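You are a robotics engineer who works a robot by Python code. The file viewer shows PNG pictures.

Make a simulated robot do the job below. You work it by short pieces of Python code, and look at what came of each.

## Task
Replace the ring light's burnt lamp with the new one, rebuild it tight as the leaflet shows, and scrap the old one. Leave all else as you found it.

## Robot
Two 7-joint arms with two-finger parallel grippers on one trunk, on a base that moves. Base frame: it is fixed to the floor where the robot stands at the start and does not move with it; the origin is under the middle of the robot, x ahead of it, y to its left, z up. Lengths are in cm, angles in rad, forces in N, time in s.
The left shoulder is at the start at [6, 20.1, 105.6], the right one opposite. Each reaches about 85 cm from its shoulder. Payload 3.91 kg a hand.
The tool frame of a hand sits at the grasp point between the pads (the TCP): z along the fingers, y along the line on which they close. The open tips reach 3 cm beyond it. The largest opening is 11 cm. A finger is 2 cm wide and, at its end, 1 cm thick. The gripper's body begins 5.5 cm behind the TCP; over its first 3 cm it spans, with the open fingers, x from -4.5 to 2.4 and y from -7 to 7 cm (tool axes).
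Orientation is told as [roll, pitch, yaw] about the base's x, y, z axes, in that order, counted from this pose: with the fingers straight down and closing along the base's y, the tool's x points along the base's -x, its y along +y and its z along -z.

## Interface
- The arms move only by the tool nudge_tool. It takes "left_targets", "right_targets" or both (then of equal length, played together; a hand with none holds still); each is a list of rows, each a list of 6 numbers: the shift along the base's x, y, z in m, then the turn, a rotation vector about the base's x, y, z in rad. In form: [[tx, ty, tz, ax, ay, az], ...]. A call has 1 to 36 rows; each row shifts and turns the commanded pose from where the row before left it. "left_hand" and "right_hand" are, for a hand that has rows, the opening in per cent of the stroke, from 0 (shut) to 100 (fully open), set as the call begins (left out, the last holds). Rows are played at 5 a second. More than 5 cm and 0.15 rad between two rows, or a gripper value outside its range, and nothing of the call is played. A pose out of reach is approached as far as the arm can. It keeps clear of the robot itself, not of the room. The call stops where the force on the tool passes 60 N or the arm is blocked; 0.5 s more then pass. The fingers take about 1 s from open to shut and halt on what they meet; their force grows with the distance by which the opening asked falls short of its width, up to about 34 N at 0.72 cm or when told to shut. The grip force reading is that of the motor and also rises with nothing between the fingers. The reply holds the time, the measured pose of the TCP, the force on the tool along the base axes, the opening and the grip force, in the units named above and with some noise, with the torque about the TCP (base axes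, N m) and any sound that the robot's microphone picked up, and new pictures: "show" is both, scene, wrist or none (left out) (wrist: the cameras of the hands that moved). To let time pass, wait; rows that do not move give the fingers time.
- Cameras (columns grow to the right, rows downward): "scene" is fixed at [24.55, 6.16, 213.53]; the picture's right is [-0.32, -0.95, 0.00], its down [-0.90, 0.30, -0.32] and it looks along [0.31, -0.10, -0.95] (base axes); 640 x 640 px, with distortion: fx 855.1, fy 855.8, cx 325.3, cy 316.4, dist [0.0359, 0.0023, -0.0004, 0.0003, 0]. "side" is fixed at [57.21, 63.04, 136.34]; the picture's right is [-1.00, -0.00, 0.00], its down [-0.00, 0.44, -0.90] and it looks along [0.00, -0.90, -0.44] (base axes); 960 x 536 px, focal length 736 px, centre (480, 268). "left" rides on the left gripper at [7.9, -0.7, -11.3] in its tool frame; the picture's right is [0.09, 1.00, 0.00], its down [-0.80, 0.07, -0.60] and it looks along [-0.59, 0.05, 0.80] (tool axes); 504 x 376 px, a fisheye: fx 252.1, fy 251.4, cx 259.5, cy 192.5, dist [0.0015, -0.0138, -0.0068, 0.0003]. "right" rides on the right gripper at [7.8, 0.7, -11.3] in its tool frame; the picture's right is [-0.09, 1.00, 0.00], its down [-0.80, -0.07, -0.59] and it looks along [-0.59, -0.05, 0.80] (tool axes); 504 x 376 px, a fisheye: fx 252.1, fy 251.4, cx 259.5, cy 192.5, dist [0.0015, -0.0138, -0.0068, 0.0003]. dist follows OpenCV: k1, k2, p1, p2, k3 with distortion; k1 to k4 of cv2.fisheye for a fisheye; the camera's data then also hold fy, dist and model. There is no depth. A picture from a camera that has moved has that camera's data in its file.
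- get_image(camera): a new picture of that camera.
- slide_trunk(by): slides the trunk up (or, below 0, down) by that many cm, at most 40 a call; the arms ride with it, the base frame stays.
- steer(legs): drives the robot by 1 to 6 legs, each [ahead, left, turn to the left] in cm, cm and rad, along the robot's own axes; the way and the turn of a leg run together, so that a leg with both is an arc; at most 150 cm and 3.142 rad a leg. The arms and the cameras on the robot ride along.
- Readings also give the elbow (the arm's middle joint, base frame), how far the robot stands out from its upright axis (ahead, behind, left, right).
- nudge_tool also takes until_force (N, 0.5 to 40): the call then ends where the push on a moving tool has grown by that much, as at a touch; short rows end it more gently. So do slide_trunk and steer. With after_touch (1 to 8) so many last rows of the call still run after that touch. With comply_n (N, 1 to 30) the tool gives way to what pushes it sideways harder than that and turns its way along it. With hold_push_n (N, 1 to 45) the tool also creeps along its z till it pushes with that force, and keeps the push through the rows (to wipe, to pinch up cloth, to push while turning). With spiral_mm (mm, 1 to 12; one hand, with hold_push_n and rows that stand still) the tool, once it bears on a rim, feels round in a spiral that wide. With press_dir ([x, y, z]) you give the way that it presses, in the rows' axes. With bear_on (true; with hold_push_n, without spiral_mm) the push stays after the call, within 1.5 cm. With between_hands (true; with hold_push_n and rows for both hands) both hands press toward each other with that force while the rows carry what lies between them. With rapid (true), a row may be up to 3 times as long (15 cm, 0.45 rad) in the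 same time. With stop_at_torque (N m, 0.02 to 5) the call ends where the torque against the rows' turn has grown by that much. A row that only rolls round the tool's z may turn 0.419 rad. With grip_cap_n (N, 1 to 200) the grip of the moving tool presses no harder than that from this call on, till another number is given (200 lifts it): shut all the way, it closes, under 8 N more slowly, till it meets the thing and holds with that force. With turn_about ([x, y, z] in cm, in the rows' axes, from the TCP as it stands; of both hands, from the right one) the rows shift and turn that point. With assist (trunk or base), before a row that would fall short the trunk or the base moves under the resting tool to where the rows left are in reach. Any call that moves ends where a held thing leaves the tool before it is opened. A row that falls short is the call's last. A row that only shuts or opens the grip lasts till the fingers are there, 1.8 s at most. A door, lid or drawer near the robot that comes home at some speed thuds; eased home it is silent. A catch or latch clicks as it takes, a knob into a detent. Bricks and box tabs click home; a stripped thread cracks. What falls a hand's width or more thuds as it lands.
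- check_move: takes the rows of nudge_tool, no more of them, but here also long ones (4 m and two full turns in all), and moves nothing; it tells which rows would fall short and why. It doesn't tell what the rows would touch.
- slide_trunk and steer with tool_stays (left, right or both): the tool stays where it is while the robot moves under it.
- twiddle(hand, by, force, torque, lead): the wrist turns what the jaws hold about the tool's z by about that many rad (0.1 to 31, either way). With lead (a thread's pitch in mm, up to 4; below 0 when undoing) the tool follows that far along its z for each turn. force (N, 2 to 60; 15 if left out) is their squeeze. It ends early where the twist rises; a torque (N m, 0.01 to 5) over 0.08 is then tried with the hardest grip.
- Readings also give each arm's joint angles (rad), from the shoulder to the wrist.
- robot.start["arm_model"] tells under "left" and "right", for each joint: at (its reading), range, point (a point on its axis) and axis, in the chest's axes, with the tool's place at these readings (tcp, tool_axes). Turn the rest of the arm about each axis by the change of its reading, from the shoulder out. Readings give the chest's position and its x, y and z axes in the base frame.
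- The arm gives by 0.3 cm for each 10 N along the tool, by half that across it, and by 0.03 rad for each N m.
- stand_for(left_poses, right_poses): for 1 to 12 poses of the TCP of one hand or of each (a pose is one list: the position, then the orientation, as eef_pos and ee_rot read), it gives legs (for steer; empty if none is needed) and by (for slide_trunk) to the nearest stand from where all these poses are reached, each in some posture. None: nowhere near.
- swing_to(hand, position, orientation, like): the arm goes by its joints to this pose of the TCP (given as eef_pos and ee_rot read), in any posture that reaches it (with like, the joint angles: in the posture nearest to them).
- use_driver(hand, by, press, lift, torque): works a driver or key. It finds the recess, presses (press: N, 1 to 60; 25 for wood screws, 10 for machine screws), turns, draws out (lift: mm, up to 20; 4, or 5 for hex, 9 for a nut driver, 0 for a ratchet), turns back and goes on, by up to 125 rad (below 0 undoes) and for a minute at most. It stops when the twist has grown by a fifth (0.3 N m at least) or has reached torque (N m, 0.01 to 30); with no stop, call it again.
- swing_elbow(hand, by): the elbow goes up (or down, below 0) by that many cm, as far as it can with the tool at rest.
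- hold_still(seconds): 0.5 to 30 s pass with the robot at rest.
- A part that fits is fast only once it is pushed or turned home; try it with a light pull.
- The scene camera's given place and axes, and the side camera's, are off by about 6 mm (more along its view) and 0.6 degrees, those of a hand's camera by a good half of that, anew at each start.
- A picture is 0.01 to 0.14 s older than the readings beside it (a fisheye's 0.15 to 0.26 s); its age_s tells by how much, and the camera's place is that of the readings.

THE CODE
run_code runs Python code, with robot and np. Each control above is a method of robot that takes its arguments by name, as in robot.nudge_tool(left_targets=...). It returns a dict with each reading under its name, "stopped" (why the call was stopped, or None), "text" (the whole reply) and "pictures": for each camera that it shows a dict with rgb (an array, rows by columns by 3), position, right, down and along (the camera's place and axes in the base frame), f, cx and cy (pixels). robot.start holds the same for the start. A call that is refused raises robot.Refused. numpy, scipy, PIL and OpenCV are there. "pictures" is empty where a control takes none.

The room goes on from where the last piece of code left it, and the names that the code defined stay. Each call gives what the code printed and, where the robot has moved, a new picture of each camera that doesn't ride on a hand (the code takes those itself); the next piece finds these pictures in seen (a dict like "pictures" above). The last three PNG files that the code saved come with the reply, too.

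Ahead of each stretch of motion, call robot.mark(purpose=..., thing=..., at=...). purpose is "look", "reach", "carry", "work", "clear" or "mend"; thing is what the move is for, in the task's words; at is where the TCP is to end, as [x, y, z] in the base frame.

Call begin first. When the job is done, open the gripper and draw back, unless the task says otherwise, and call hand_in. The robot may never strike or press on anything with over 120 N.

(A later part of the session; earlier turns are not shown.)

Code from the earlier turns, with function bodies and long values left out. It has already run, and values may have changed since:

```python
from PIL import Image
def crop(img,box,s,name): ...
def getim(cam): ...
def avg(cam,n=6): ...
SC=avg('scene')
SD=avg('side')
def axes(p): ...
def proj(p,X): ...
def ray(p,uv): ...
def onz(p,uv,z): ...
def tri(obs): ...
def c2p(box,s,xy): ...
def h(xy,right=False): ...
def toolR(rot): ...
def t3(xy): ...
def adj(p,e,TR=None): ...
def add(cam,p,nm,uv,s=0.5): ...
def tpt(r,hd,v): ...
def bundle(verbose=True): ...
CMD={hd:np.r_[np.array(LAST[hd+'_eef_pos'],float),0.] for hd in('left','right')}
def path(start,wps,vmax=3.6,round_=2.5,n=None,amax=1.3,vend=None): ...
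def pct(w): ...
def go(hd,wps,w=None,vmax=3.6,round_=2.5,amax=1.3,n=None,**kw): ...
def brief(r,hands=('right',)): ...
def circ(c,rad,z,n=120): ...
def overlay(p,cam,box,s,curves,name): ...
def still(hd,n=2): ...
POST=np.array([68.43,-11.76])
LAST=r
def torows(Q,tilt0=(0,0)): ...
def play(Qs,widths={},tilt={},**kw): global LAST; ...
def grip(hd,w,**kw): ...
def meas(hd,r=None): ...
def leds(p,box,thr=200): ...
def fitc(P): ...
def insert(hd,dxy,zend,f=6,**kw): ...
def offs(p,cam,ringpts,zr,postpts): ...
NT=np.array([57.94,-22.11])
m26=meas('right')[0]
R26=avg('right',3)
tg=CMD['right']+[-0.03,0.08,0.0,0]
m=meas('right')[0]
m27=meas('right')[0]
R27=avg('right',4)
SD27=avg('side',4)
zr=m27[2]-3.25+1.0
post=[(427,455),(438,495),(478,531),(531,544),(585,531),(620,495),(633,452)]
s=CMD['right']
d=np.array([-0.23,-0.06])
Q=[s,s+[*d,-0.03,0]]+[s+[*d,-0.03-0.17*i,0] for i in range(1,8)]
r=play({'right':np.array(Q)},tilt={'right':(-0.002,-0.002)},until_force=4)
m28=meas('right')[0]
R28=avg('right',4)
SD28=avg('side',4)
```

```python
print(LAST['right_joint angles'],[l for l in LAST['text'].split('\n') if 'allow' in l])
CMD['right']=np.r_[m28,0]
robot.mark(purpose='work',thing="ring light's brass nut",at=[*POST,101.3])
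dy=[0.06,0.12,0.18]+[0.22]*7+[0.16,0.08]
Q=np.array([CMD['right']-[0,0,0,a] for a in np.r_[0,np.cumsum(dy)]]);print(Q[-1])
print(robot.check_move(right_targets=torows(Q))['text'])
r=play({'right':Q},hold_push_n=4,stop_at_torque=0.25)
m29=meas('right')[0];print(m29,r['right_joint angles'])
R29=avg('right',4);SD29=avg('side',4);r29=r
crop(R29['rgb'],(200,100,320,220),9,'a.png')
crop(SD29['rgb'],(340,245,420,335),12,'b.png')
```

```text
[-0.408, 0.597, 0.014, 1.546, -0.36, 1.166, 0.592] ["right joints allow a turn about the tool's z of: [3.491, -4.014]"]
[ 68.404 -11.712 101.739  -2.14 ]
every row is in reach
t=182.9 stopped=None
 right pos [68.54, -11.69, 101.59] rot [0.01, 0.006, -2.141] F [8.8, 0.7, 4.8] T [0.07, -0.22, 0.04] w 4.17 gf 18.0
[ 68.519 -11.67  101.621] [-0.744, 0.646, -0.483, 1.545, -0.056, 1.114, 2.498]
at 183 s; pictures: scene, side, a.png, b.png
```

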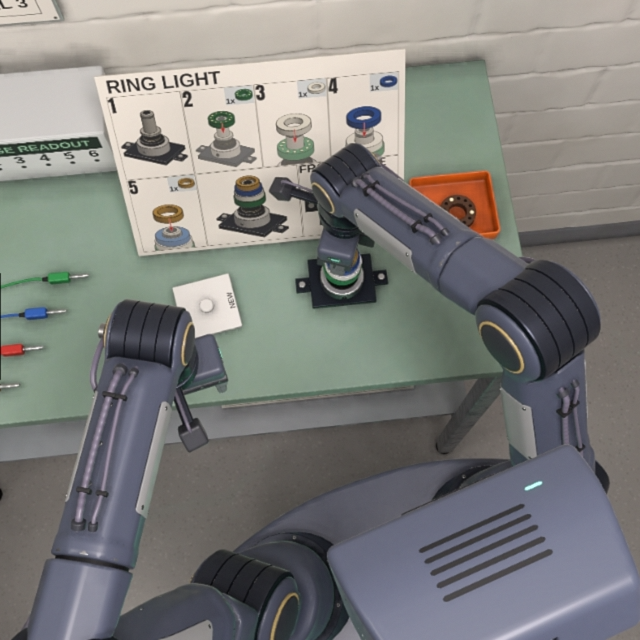

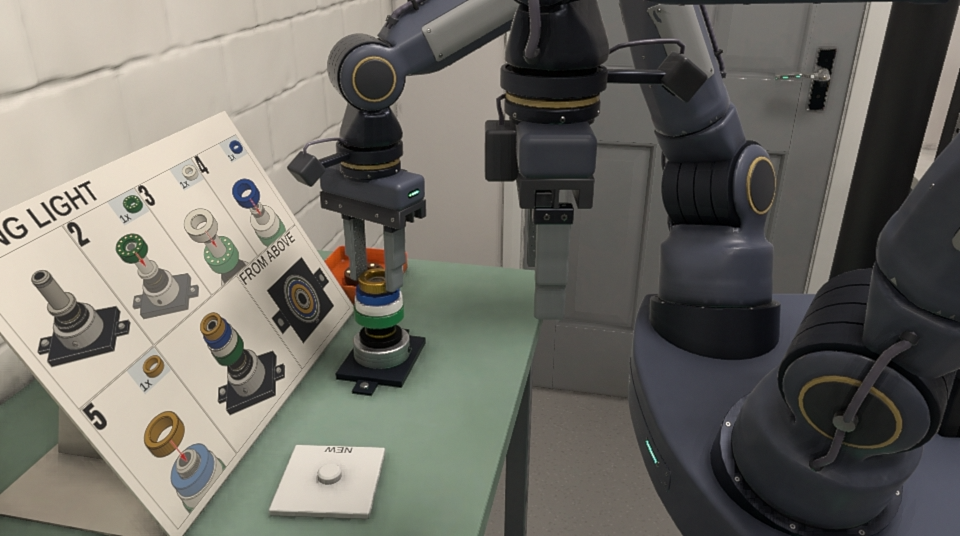

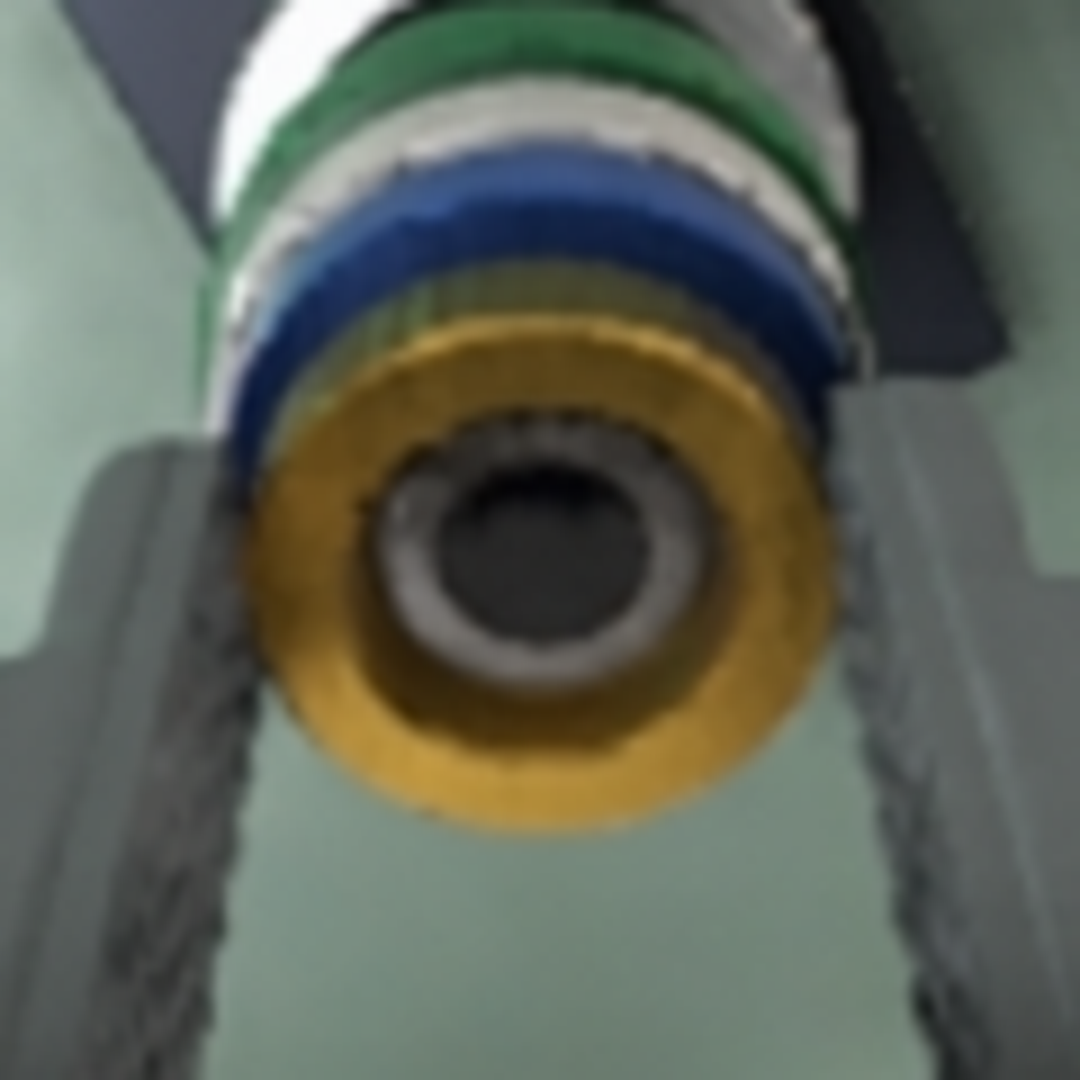

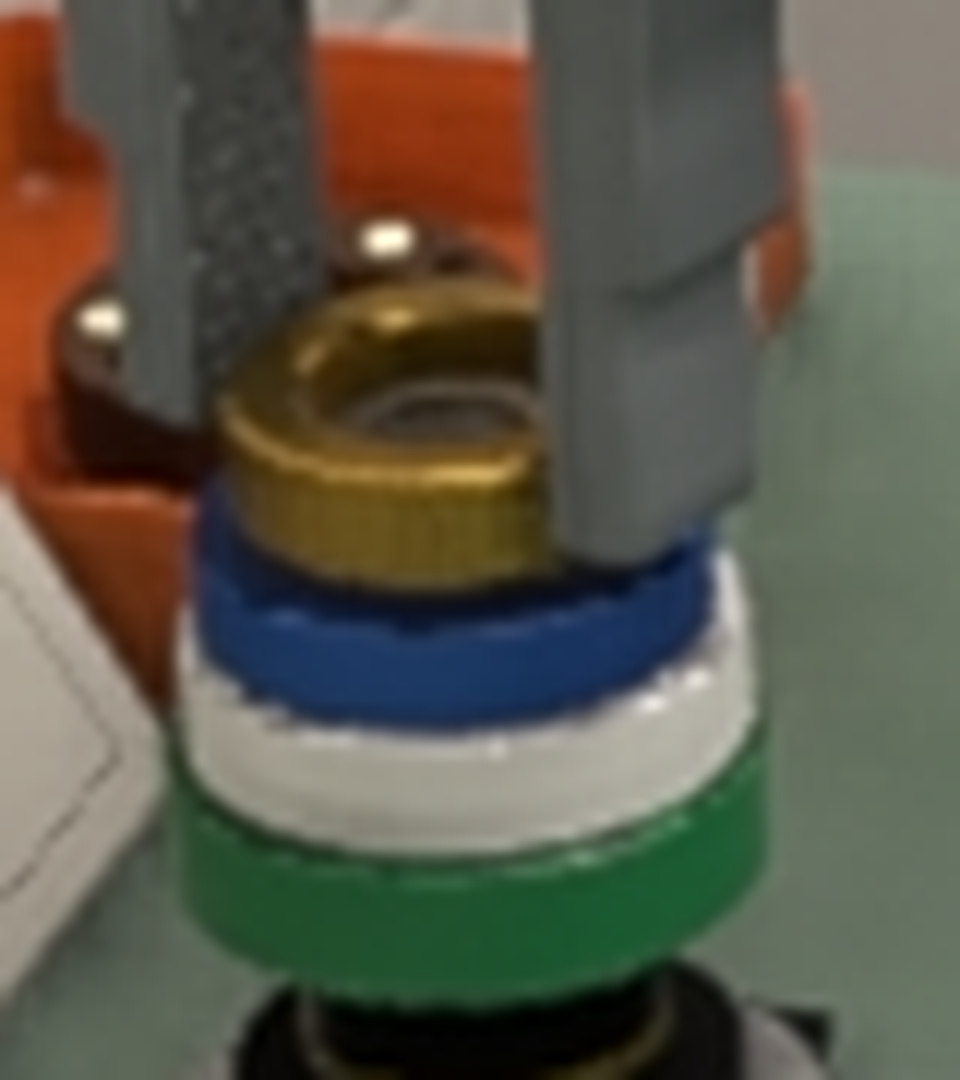

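```python
robot.mark(purpose='work',thing="ring light's brass nut",at=[*POST,101.3])
r=robot.twiddle(hand='right',by=24,force=15,torque=0.7,lead=1.15);LAST=r
print('\n'.join(l for l in r['text'].split('\n') if not l.startswith(('left_','chest','stands','robot','trunk'))))
R30=avg('right',4);SD30=avg('side',4);r30=r
crop(R30['rgb'],(200,100,320,220),9,'a.png')
im=np.hstack([SD['rgb'][262:342,345:415],SD30['rgb'][262:342,345:415]]);Image.fromarray(im).resize((140*11,80*11),Image.LANCZOS).save('b.png')
```

```text
time: 245.2
right_eef_pos: [68.61, -11.78, 101.48]
right_ee_rot: [-0.001, 0.007, 3.085]
right_contact_force: [1.0, -1.0, 0.1]
right_mean force: [-0.04, -0.15, -0.4]
right_wrist_torque: [0.01, 0.0, 0.0]
right_width: 6.26
right_grasp_force: 0.1
right_joint angles: [-1.14, 1.035, -1.314, 1.541, 0.665, 1.278, 3.011]
right_elbow: [38.97, -6.22, 131.02]
fingers rolled: 16.755
strokes: 6
at 245 s; pictures: scene, side, a.png, b.png
```

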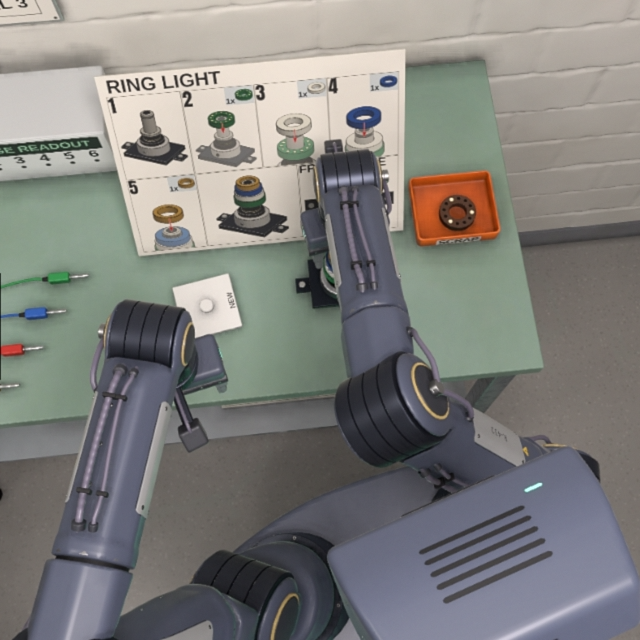

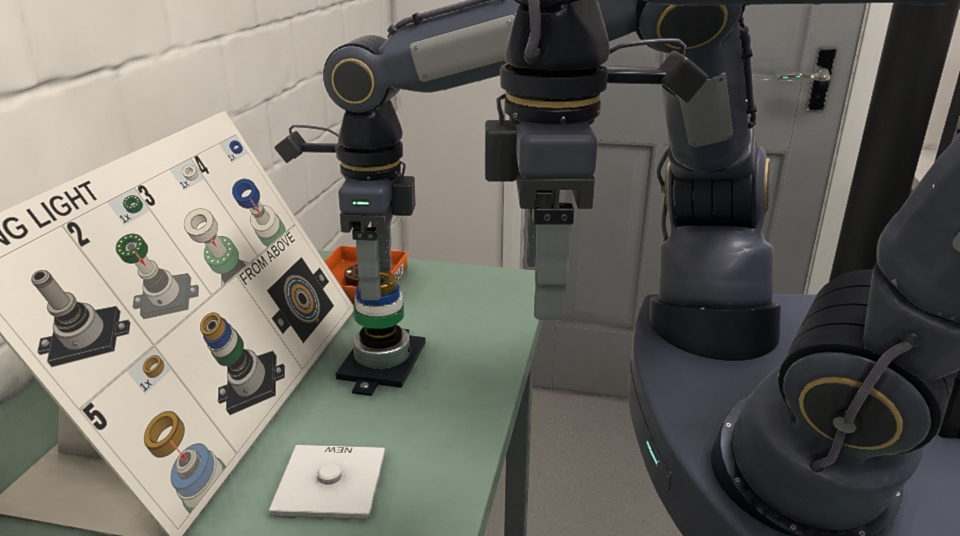

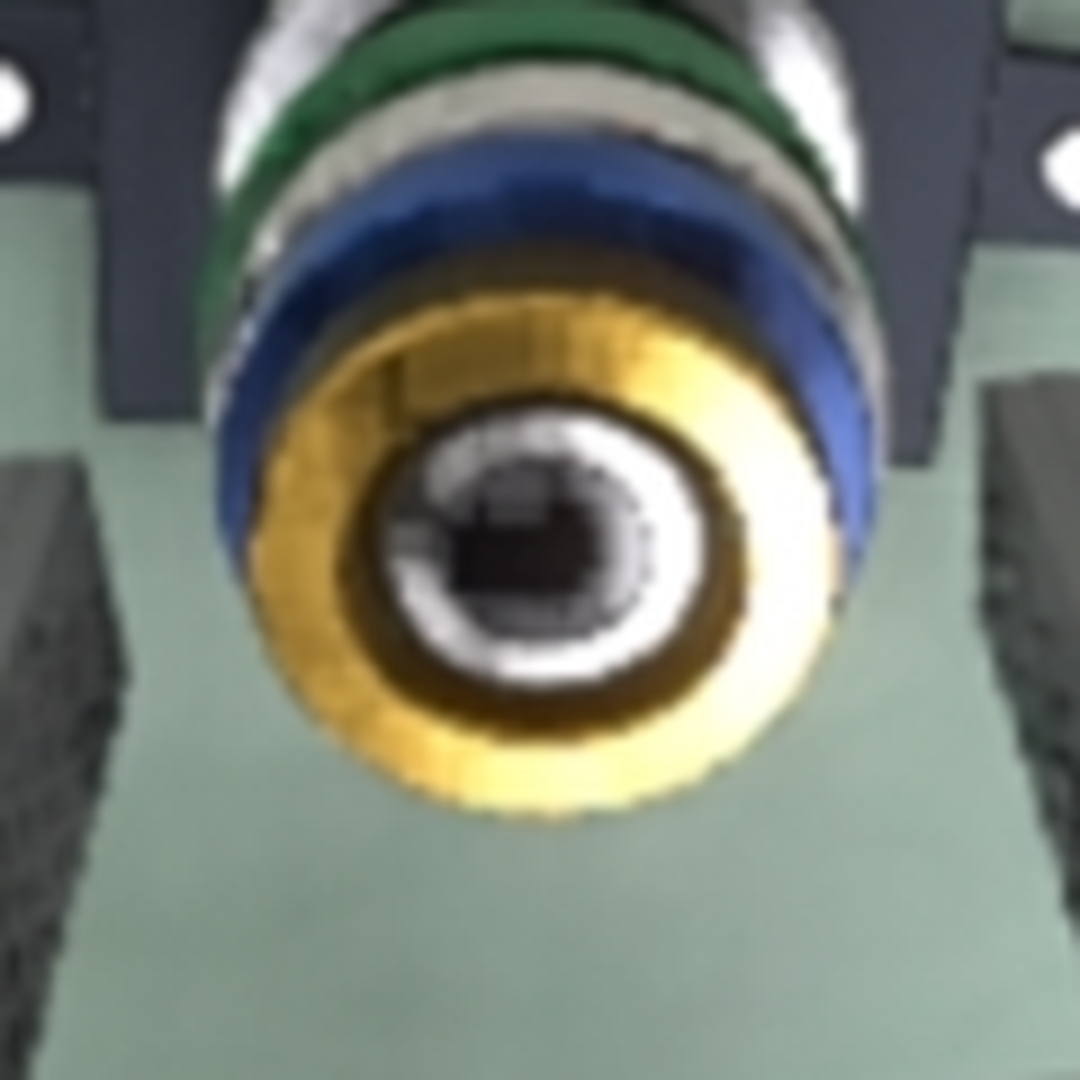

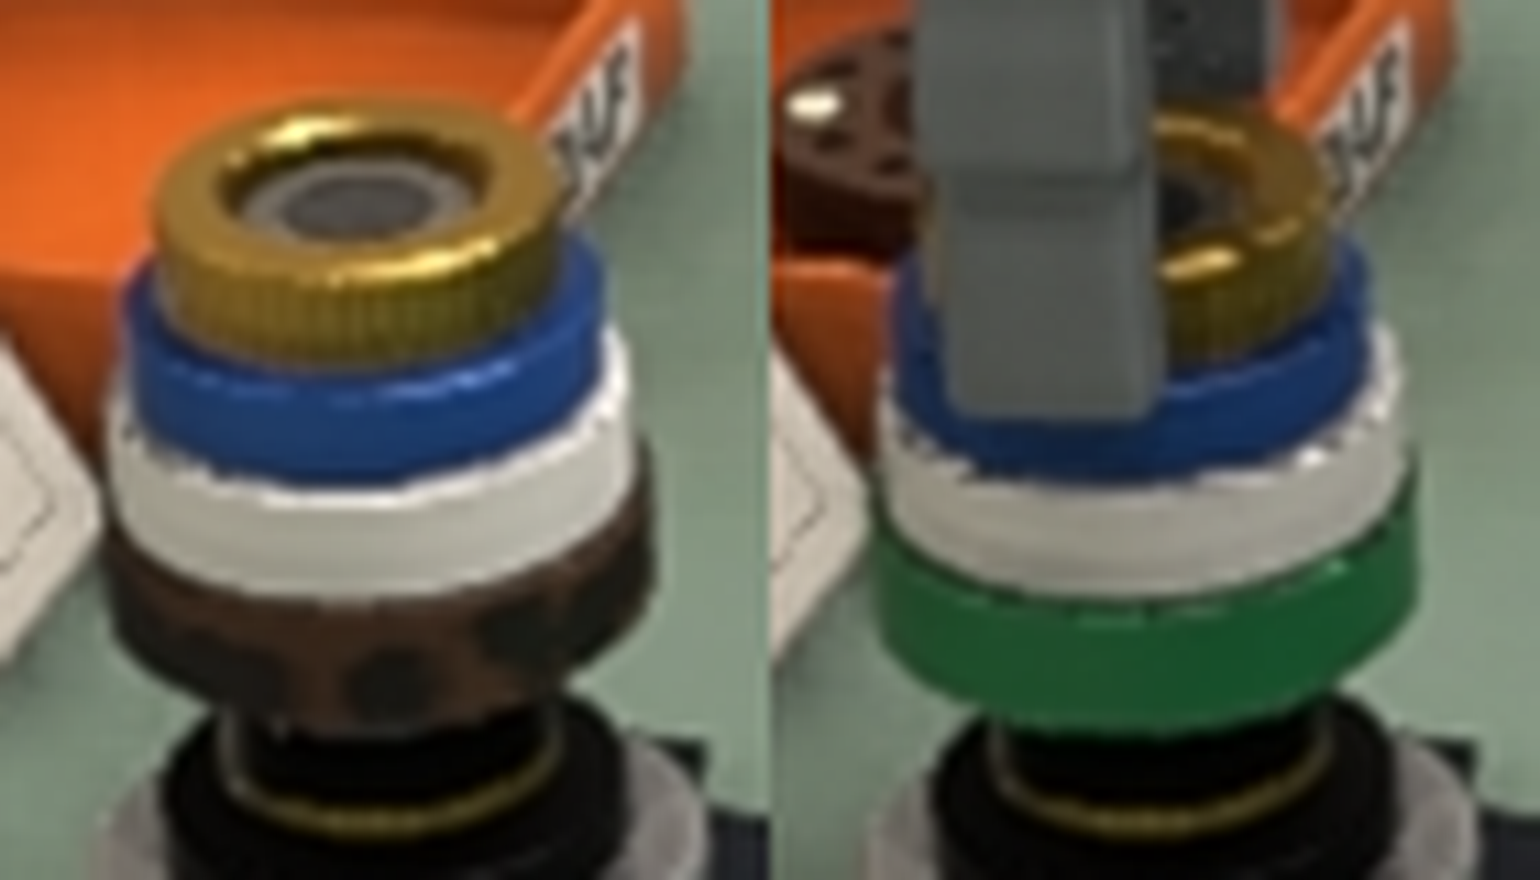

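```python
print(r30['stopped'],[k for k in r30.keys() if not k.startswith(('left','right'))])
robot.mark(purpose='work',thing="ring light's brass nut",at=[*POST,101.35])
r=robot.twiddle(hand='right',by=8,force=15,torque=0.7,lead=1.3);LAST=r
print('\n'.join(l for l in r['text'].split('\n') if not l.startswith(('left_','chest','stands','robot','trunk'))))
R31=avg('right',4);SD31=avg('side',4);r31=r
crop(R31['rgb'],(200,100,320,220),9,'a.png')
im=np.hstack([SD['rgb'][262:342,345:415],SD31['rgb'][262:342,345:415]]);Image.fromarray(im).resize((140*11,80*11),Image.LANCZOS).save('b.png')
```

```text
None ['stopped', 'text', 'time', 'trunk travel left (down, up)', 'robot x, y, heading', 'stands out', 'chest position', 'chest axes', 'fingers rolled', 'strokes', 'pictures']
time: 310.7
right_eef_pos: [68.46, -11.73, 101.69]
right_ee_rot: [0.005, 0.0, -0.325]
right_contact_force: [-0.2, 0.6, 0.1]
right_mean force: [0.35, 0.45, -0.16]
right_wrist_torque: [-0.02, -0.02, 0.01]
right_width: 6.29
right_grasp_force: 0.1
right_joint angles: [-0.686, 0.628, -0.401, 1.543, -0.103, 1.124, 0.712]
right_elbow: [42.02, -22.69, 135.67]
fingers rolled: 6.178
strokes: 8
stopped: it turns too hard, or the strokes slip, at about 0.61 N m
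at 311 s; pictures: scene, side, a.png, b.png
```

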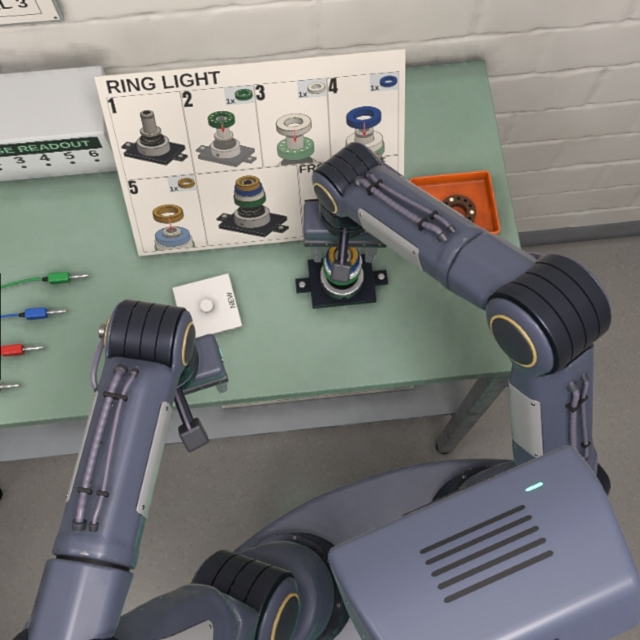

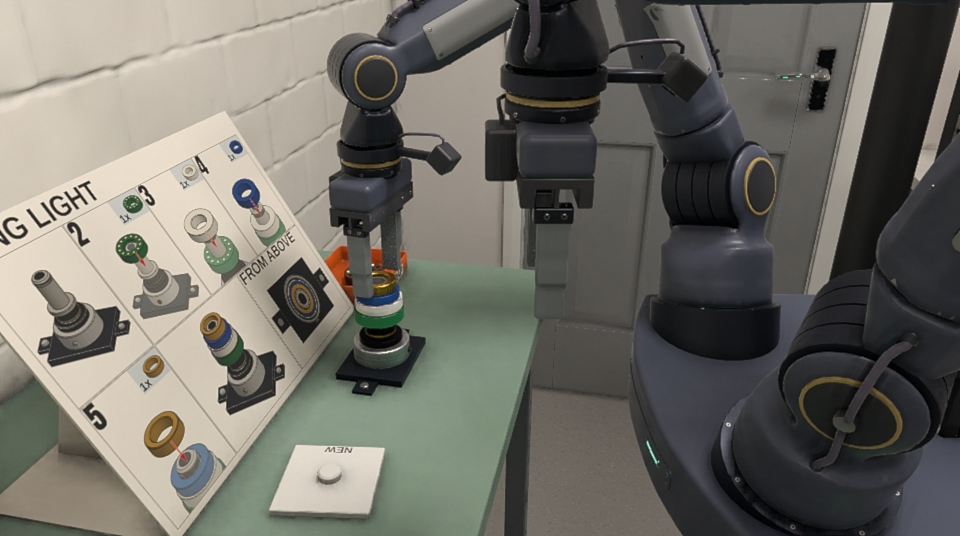

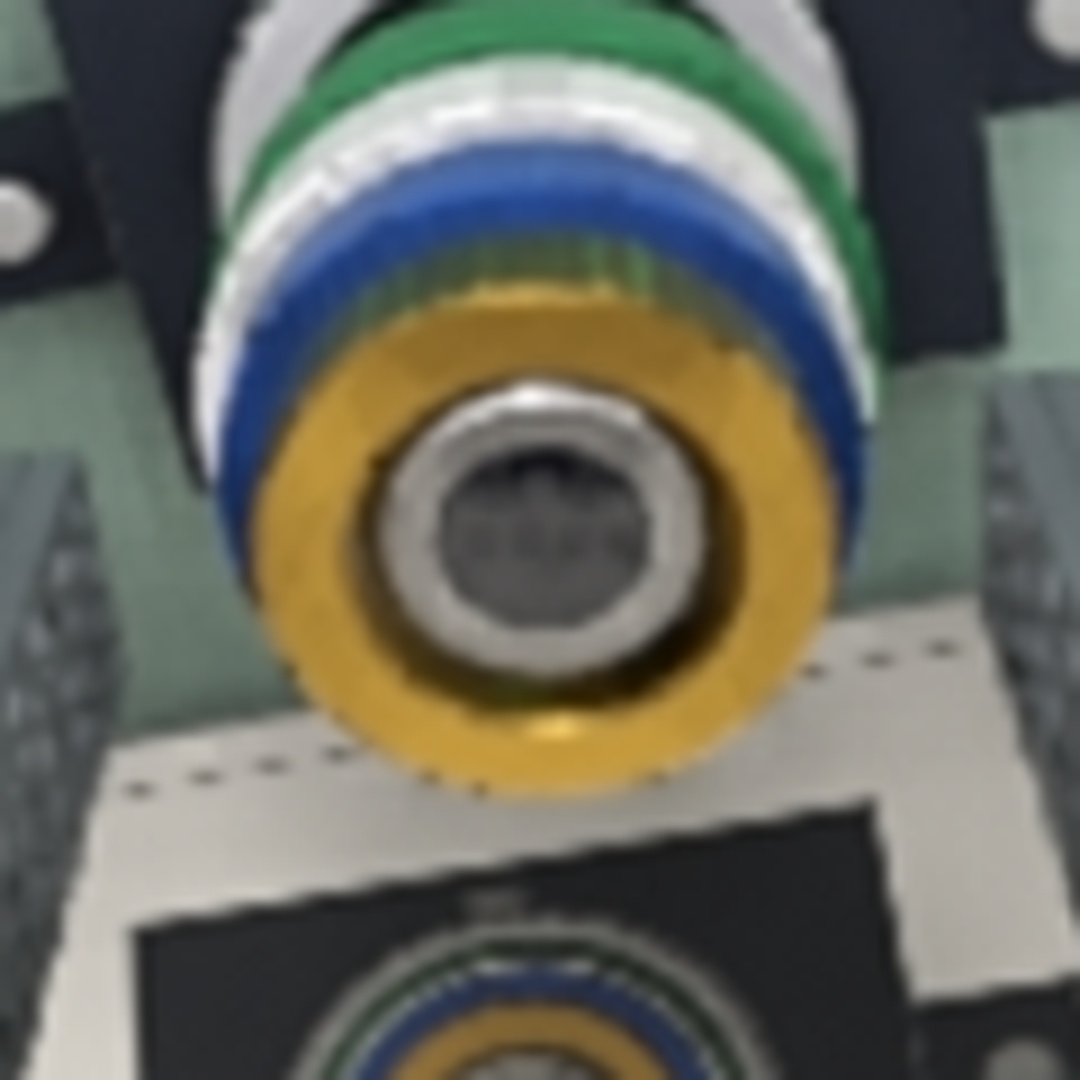

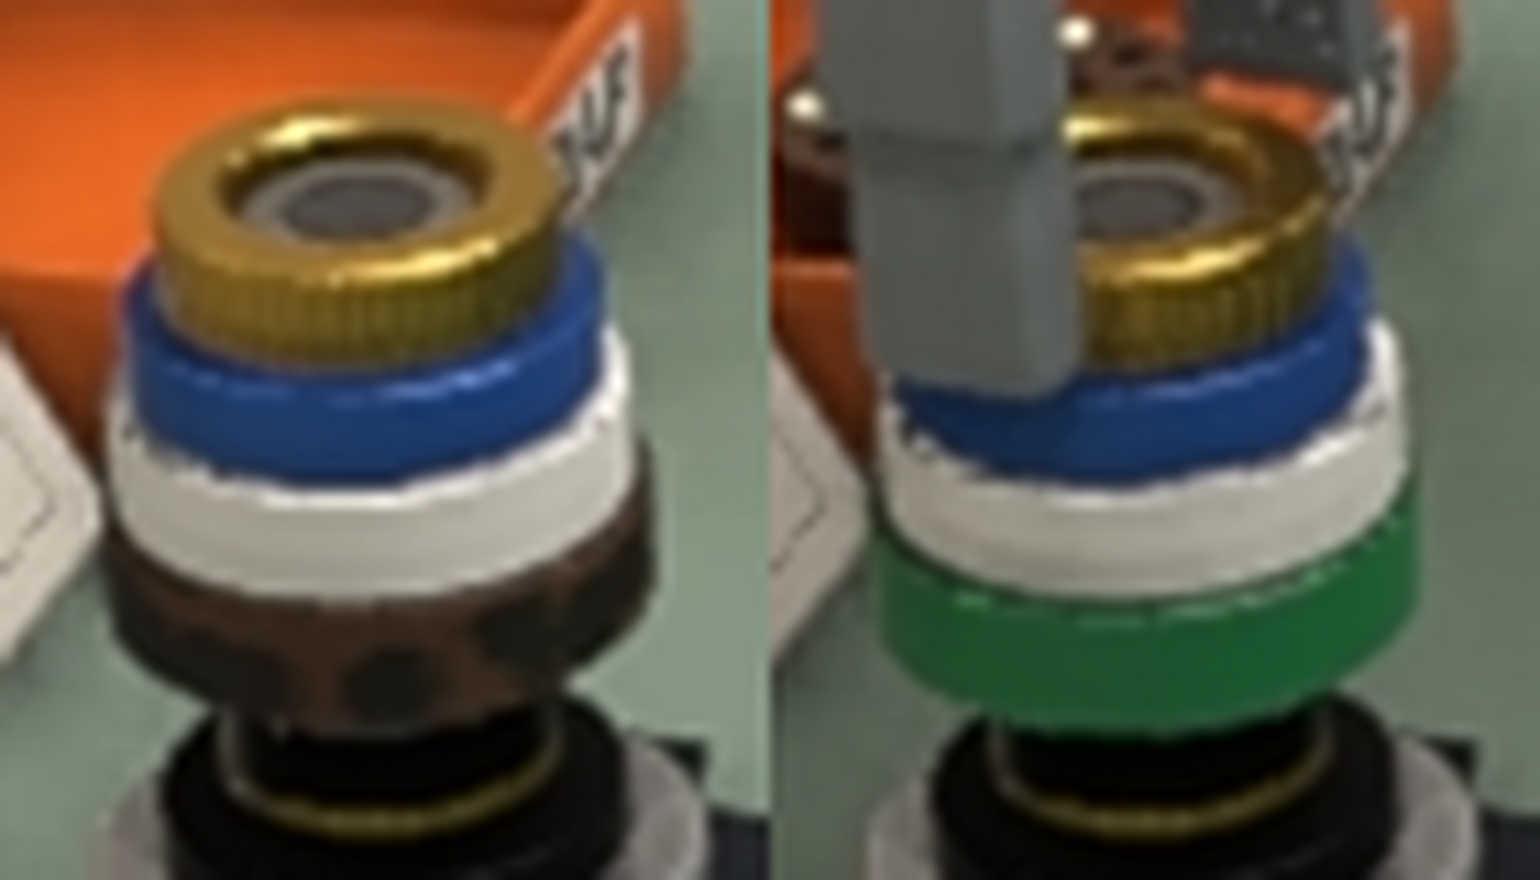

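```python
from scipy import ndimage as ndi
SDn=avg('side',10)
def prof(p,x0,x1,f):
    im=p['rgb'].astype(float);return f(im)[:,x0:x1]
def edge(p,xs,y0,y1,f,sign):
    im=f(p['rgb'].astype(float));out=[]
    for x in xs:
        col=ndi.zoom(im[y0-3:y1+4,x],10,order=3,grid_mode=False);yy=np.linspace(y0-3,y1+3,len(col))
        g=np.gradient(ndi.gaussian_filter1d(col,4))*sign;g[(yy<y0)|(yy>y1)]=0
        k=np.argmax(g);w=np.clip(g-0.5*g[k],0,None);w[np.abs(np.arange(len(g))-k)>15]=0;out.append((w*yy).sum()/w.sum())
    return np.array(out)
yb=lambda im:(im[...,0]-im[...,2])/(im.sum(-1)+30)
lum=lambda im:im.mean(-1)
xs=range(375,387)
for nm,y0,y1,f,sg in [('nut/blue',291,298,yb,-1),('blue/white',302,309,lambda im:(im[...,0]-im[...,2])/(im.sum(-1)+30),1),('nut front rim',285,291,lum,-1),('hole far rim',272,277,lum,-1)]:
    a=edge(SD,xs,y0,y1,f,sg);b=edge(SDn,xs,y0,y1,f,sg);c=edge(SD30,xs,y0,y1,f,sg)
    print(nm,'now-start px (down +): %.2f +- %.2f'%(np.median(b-a),np.std(b-a)/3),' before last call: %.2f'%np.median((c-a)[6:]))
a=np.array(Image.fromarray(SD['rgb'][266:312,372:404]).resize((32*18,46*18),Image.BICUBIC));b=np.array(Image.fromarray(SDn['rgb'][266:312,372:404]).resize((32*18,46*18),Image.BICUBIC))
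Image.fromarray(np.hstack([a[:,::-1][:,:-54],b[:,54:]])).save('a.png')
```

```text
nut/blue now-start px (down +): 0.12 +- 0.03  before last call: 0.11
blue/white now-start px (down +): -0.26 +- 0.06  before last call: -0.22
nut front rim now-start px (down +): -0.05 +- 0.07  before last call: -0.01
hole far rim now-start px (down +): 0.03 +- 0.04  before last call: 0.17
at 311 s; pictures: a.png
```

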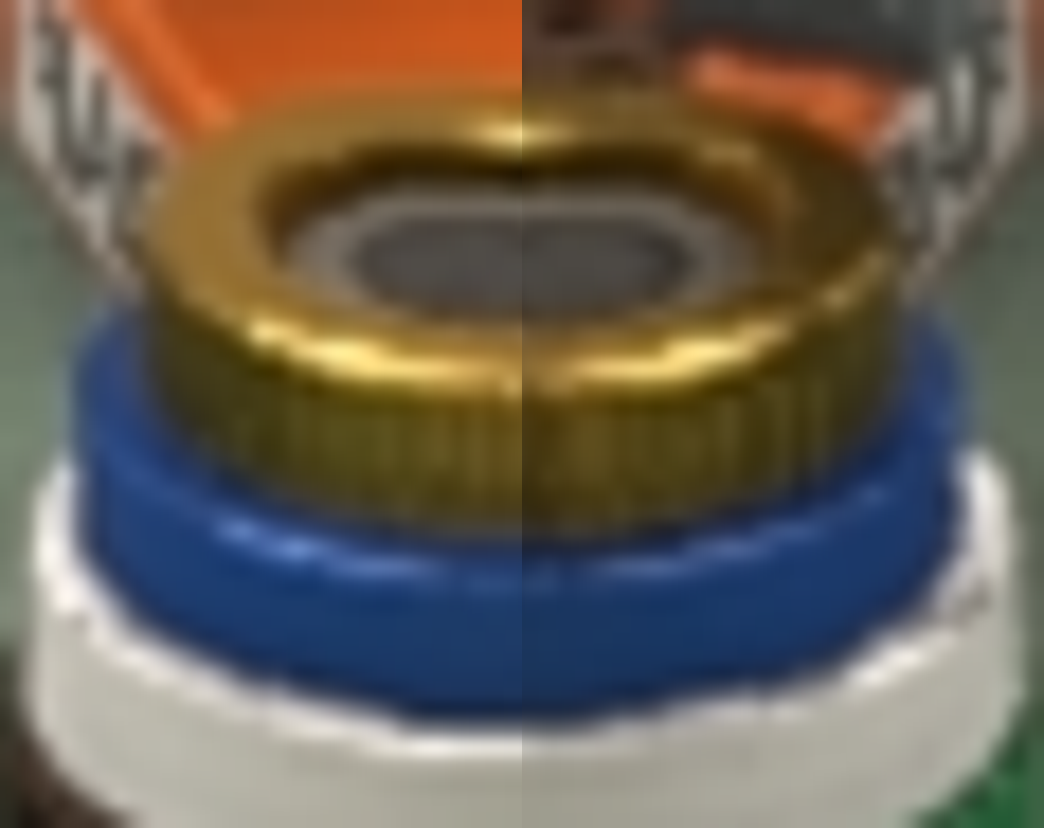

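```python
m=meas('right')[0];CMD['right']=np.r_[m,-0.325]
robot.mark(purpose='clear',thing="ring light",at=[54,-25,114])
Q=path(CMD['right'],[(*m[:2],107,-0.325),(54,-25,114,0)],vmax=3.7,amax=1.1,round_=3)
r=play({'right':Q},{'right':11})
SDf=avg('side',6);SCf=avg('scene',6)
im=np.hstack([SD['rgb'][235:400,315:440],SDf['rgb'][235:400,315:440]]);Image.fromarray(im).resize((250*6,165*6),Image.LANCZOS).save('a.png')
im=np.vstack([SC['rgb'][30:400,0:560],SCf['rgb'][30:400,0:560]]);Image.fromarray(im).resize((560*2,740*2),Image.LANCZOS).save('b.png')
for nm,y0,y1,f,sg in [('nut/blue',291,298,yb,-1),('nut front rim',285,291,lum,-1),('hole far rim',272,277,lum,-1)]:
    print(nm,np.median(edge(SDf,range(368,387),y0,y1,f,sg)-edge(SD,range(368,387),y0,y1,f,sg)))
```

```text
t=313.6 stopped=None
 right pos [54.01, -25.1, 113.89] rot [0.008, -0.007, -0.001] F [-0.2, 0.6, 0.0] T [0.0, -0.02, -0.01] w 10.99 gf 0.0
nut/blue -0.06008368778475415
nut front rim 0.009577249191181636
hole far rim 0.008063230306163405
at 314 s; pictures: scene, side, a.png, b.png
```

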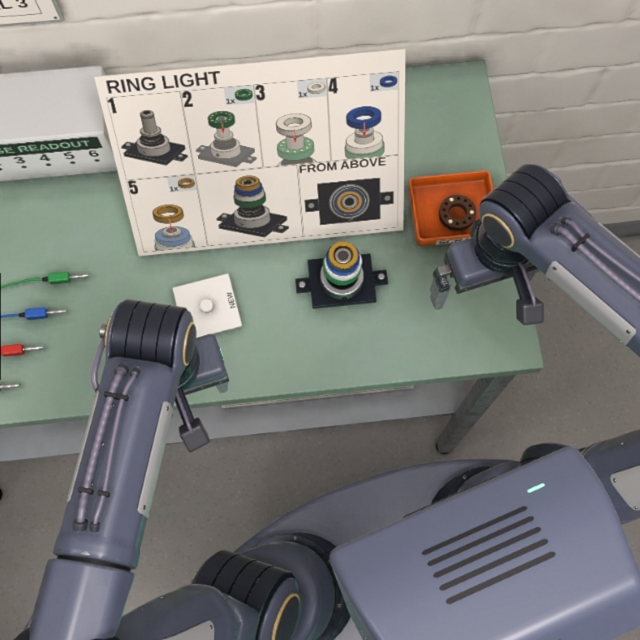

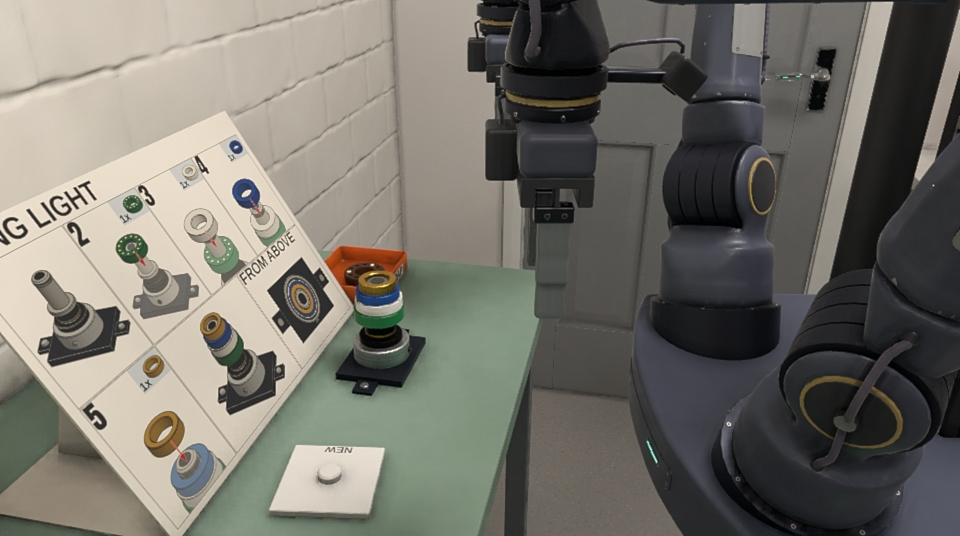

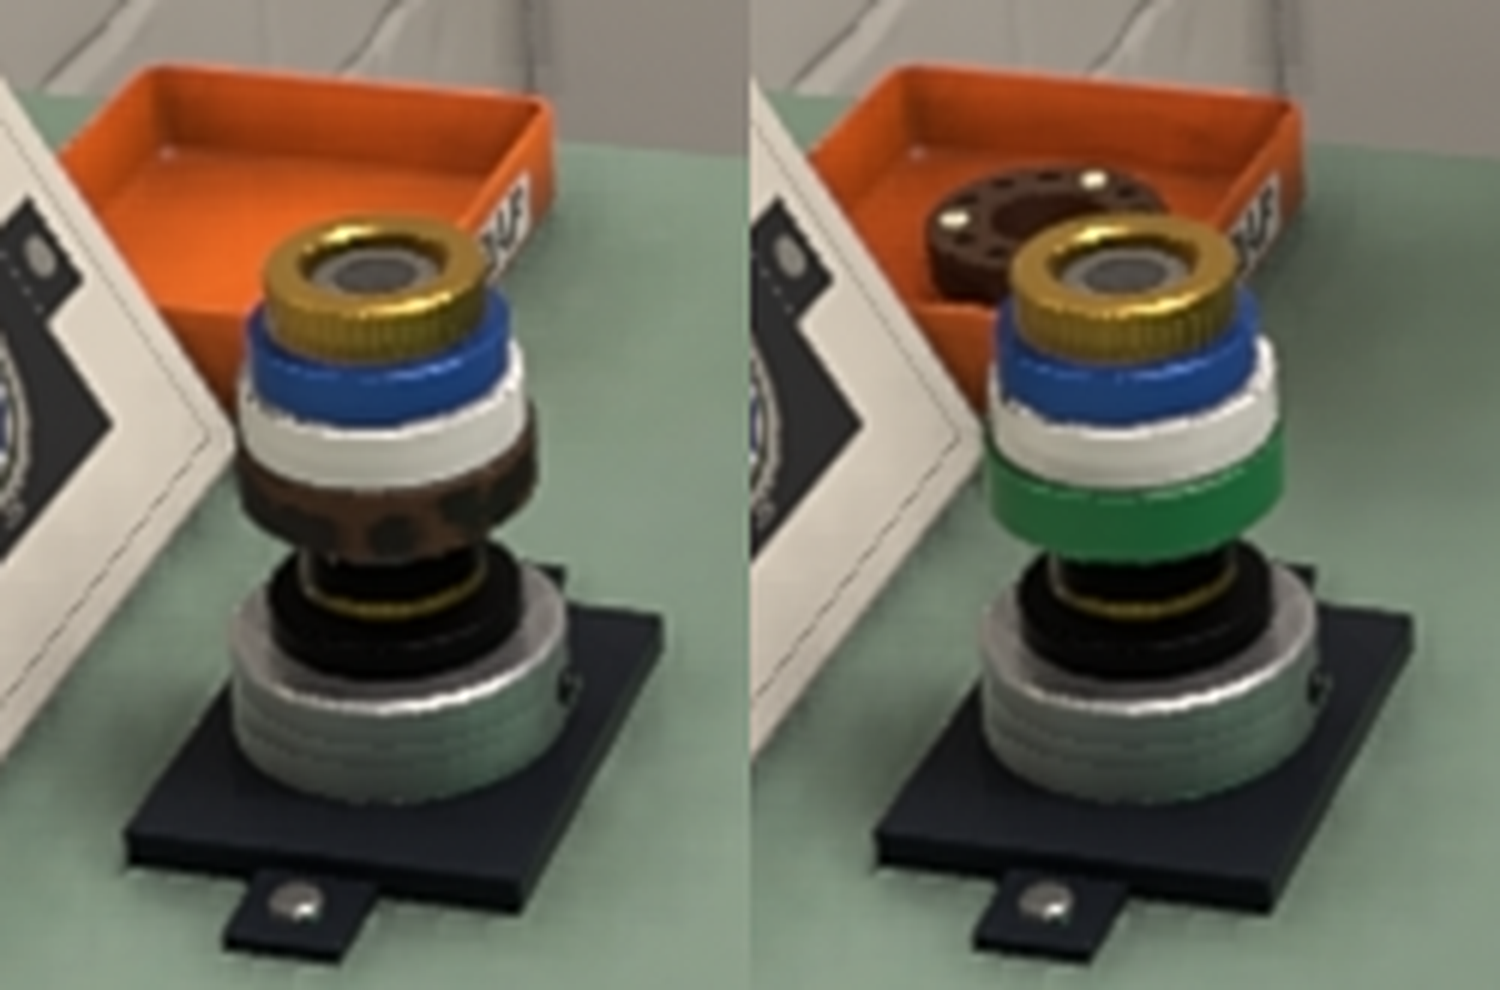

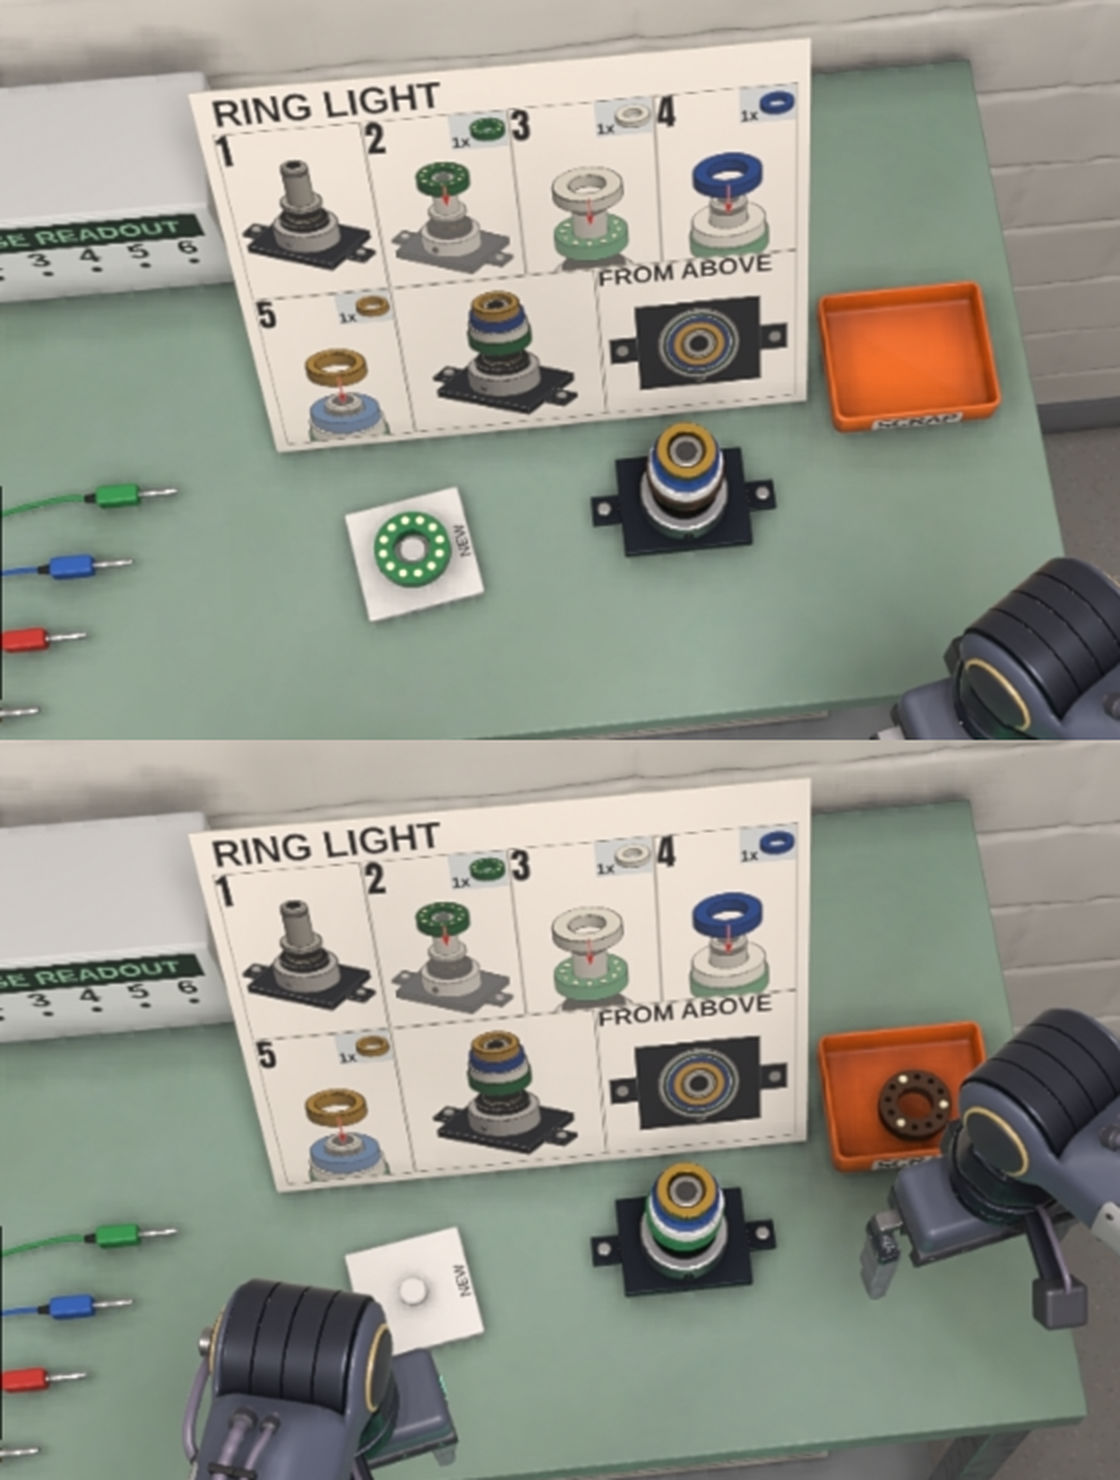

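Request:
hand_in()

```text
Handed in.
```

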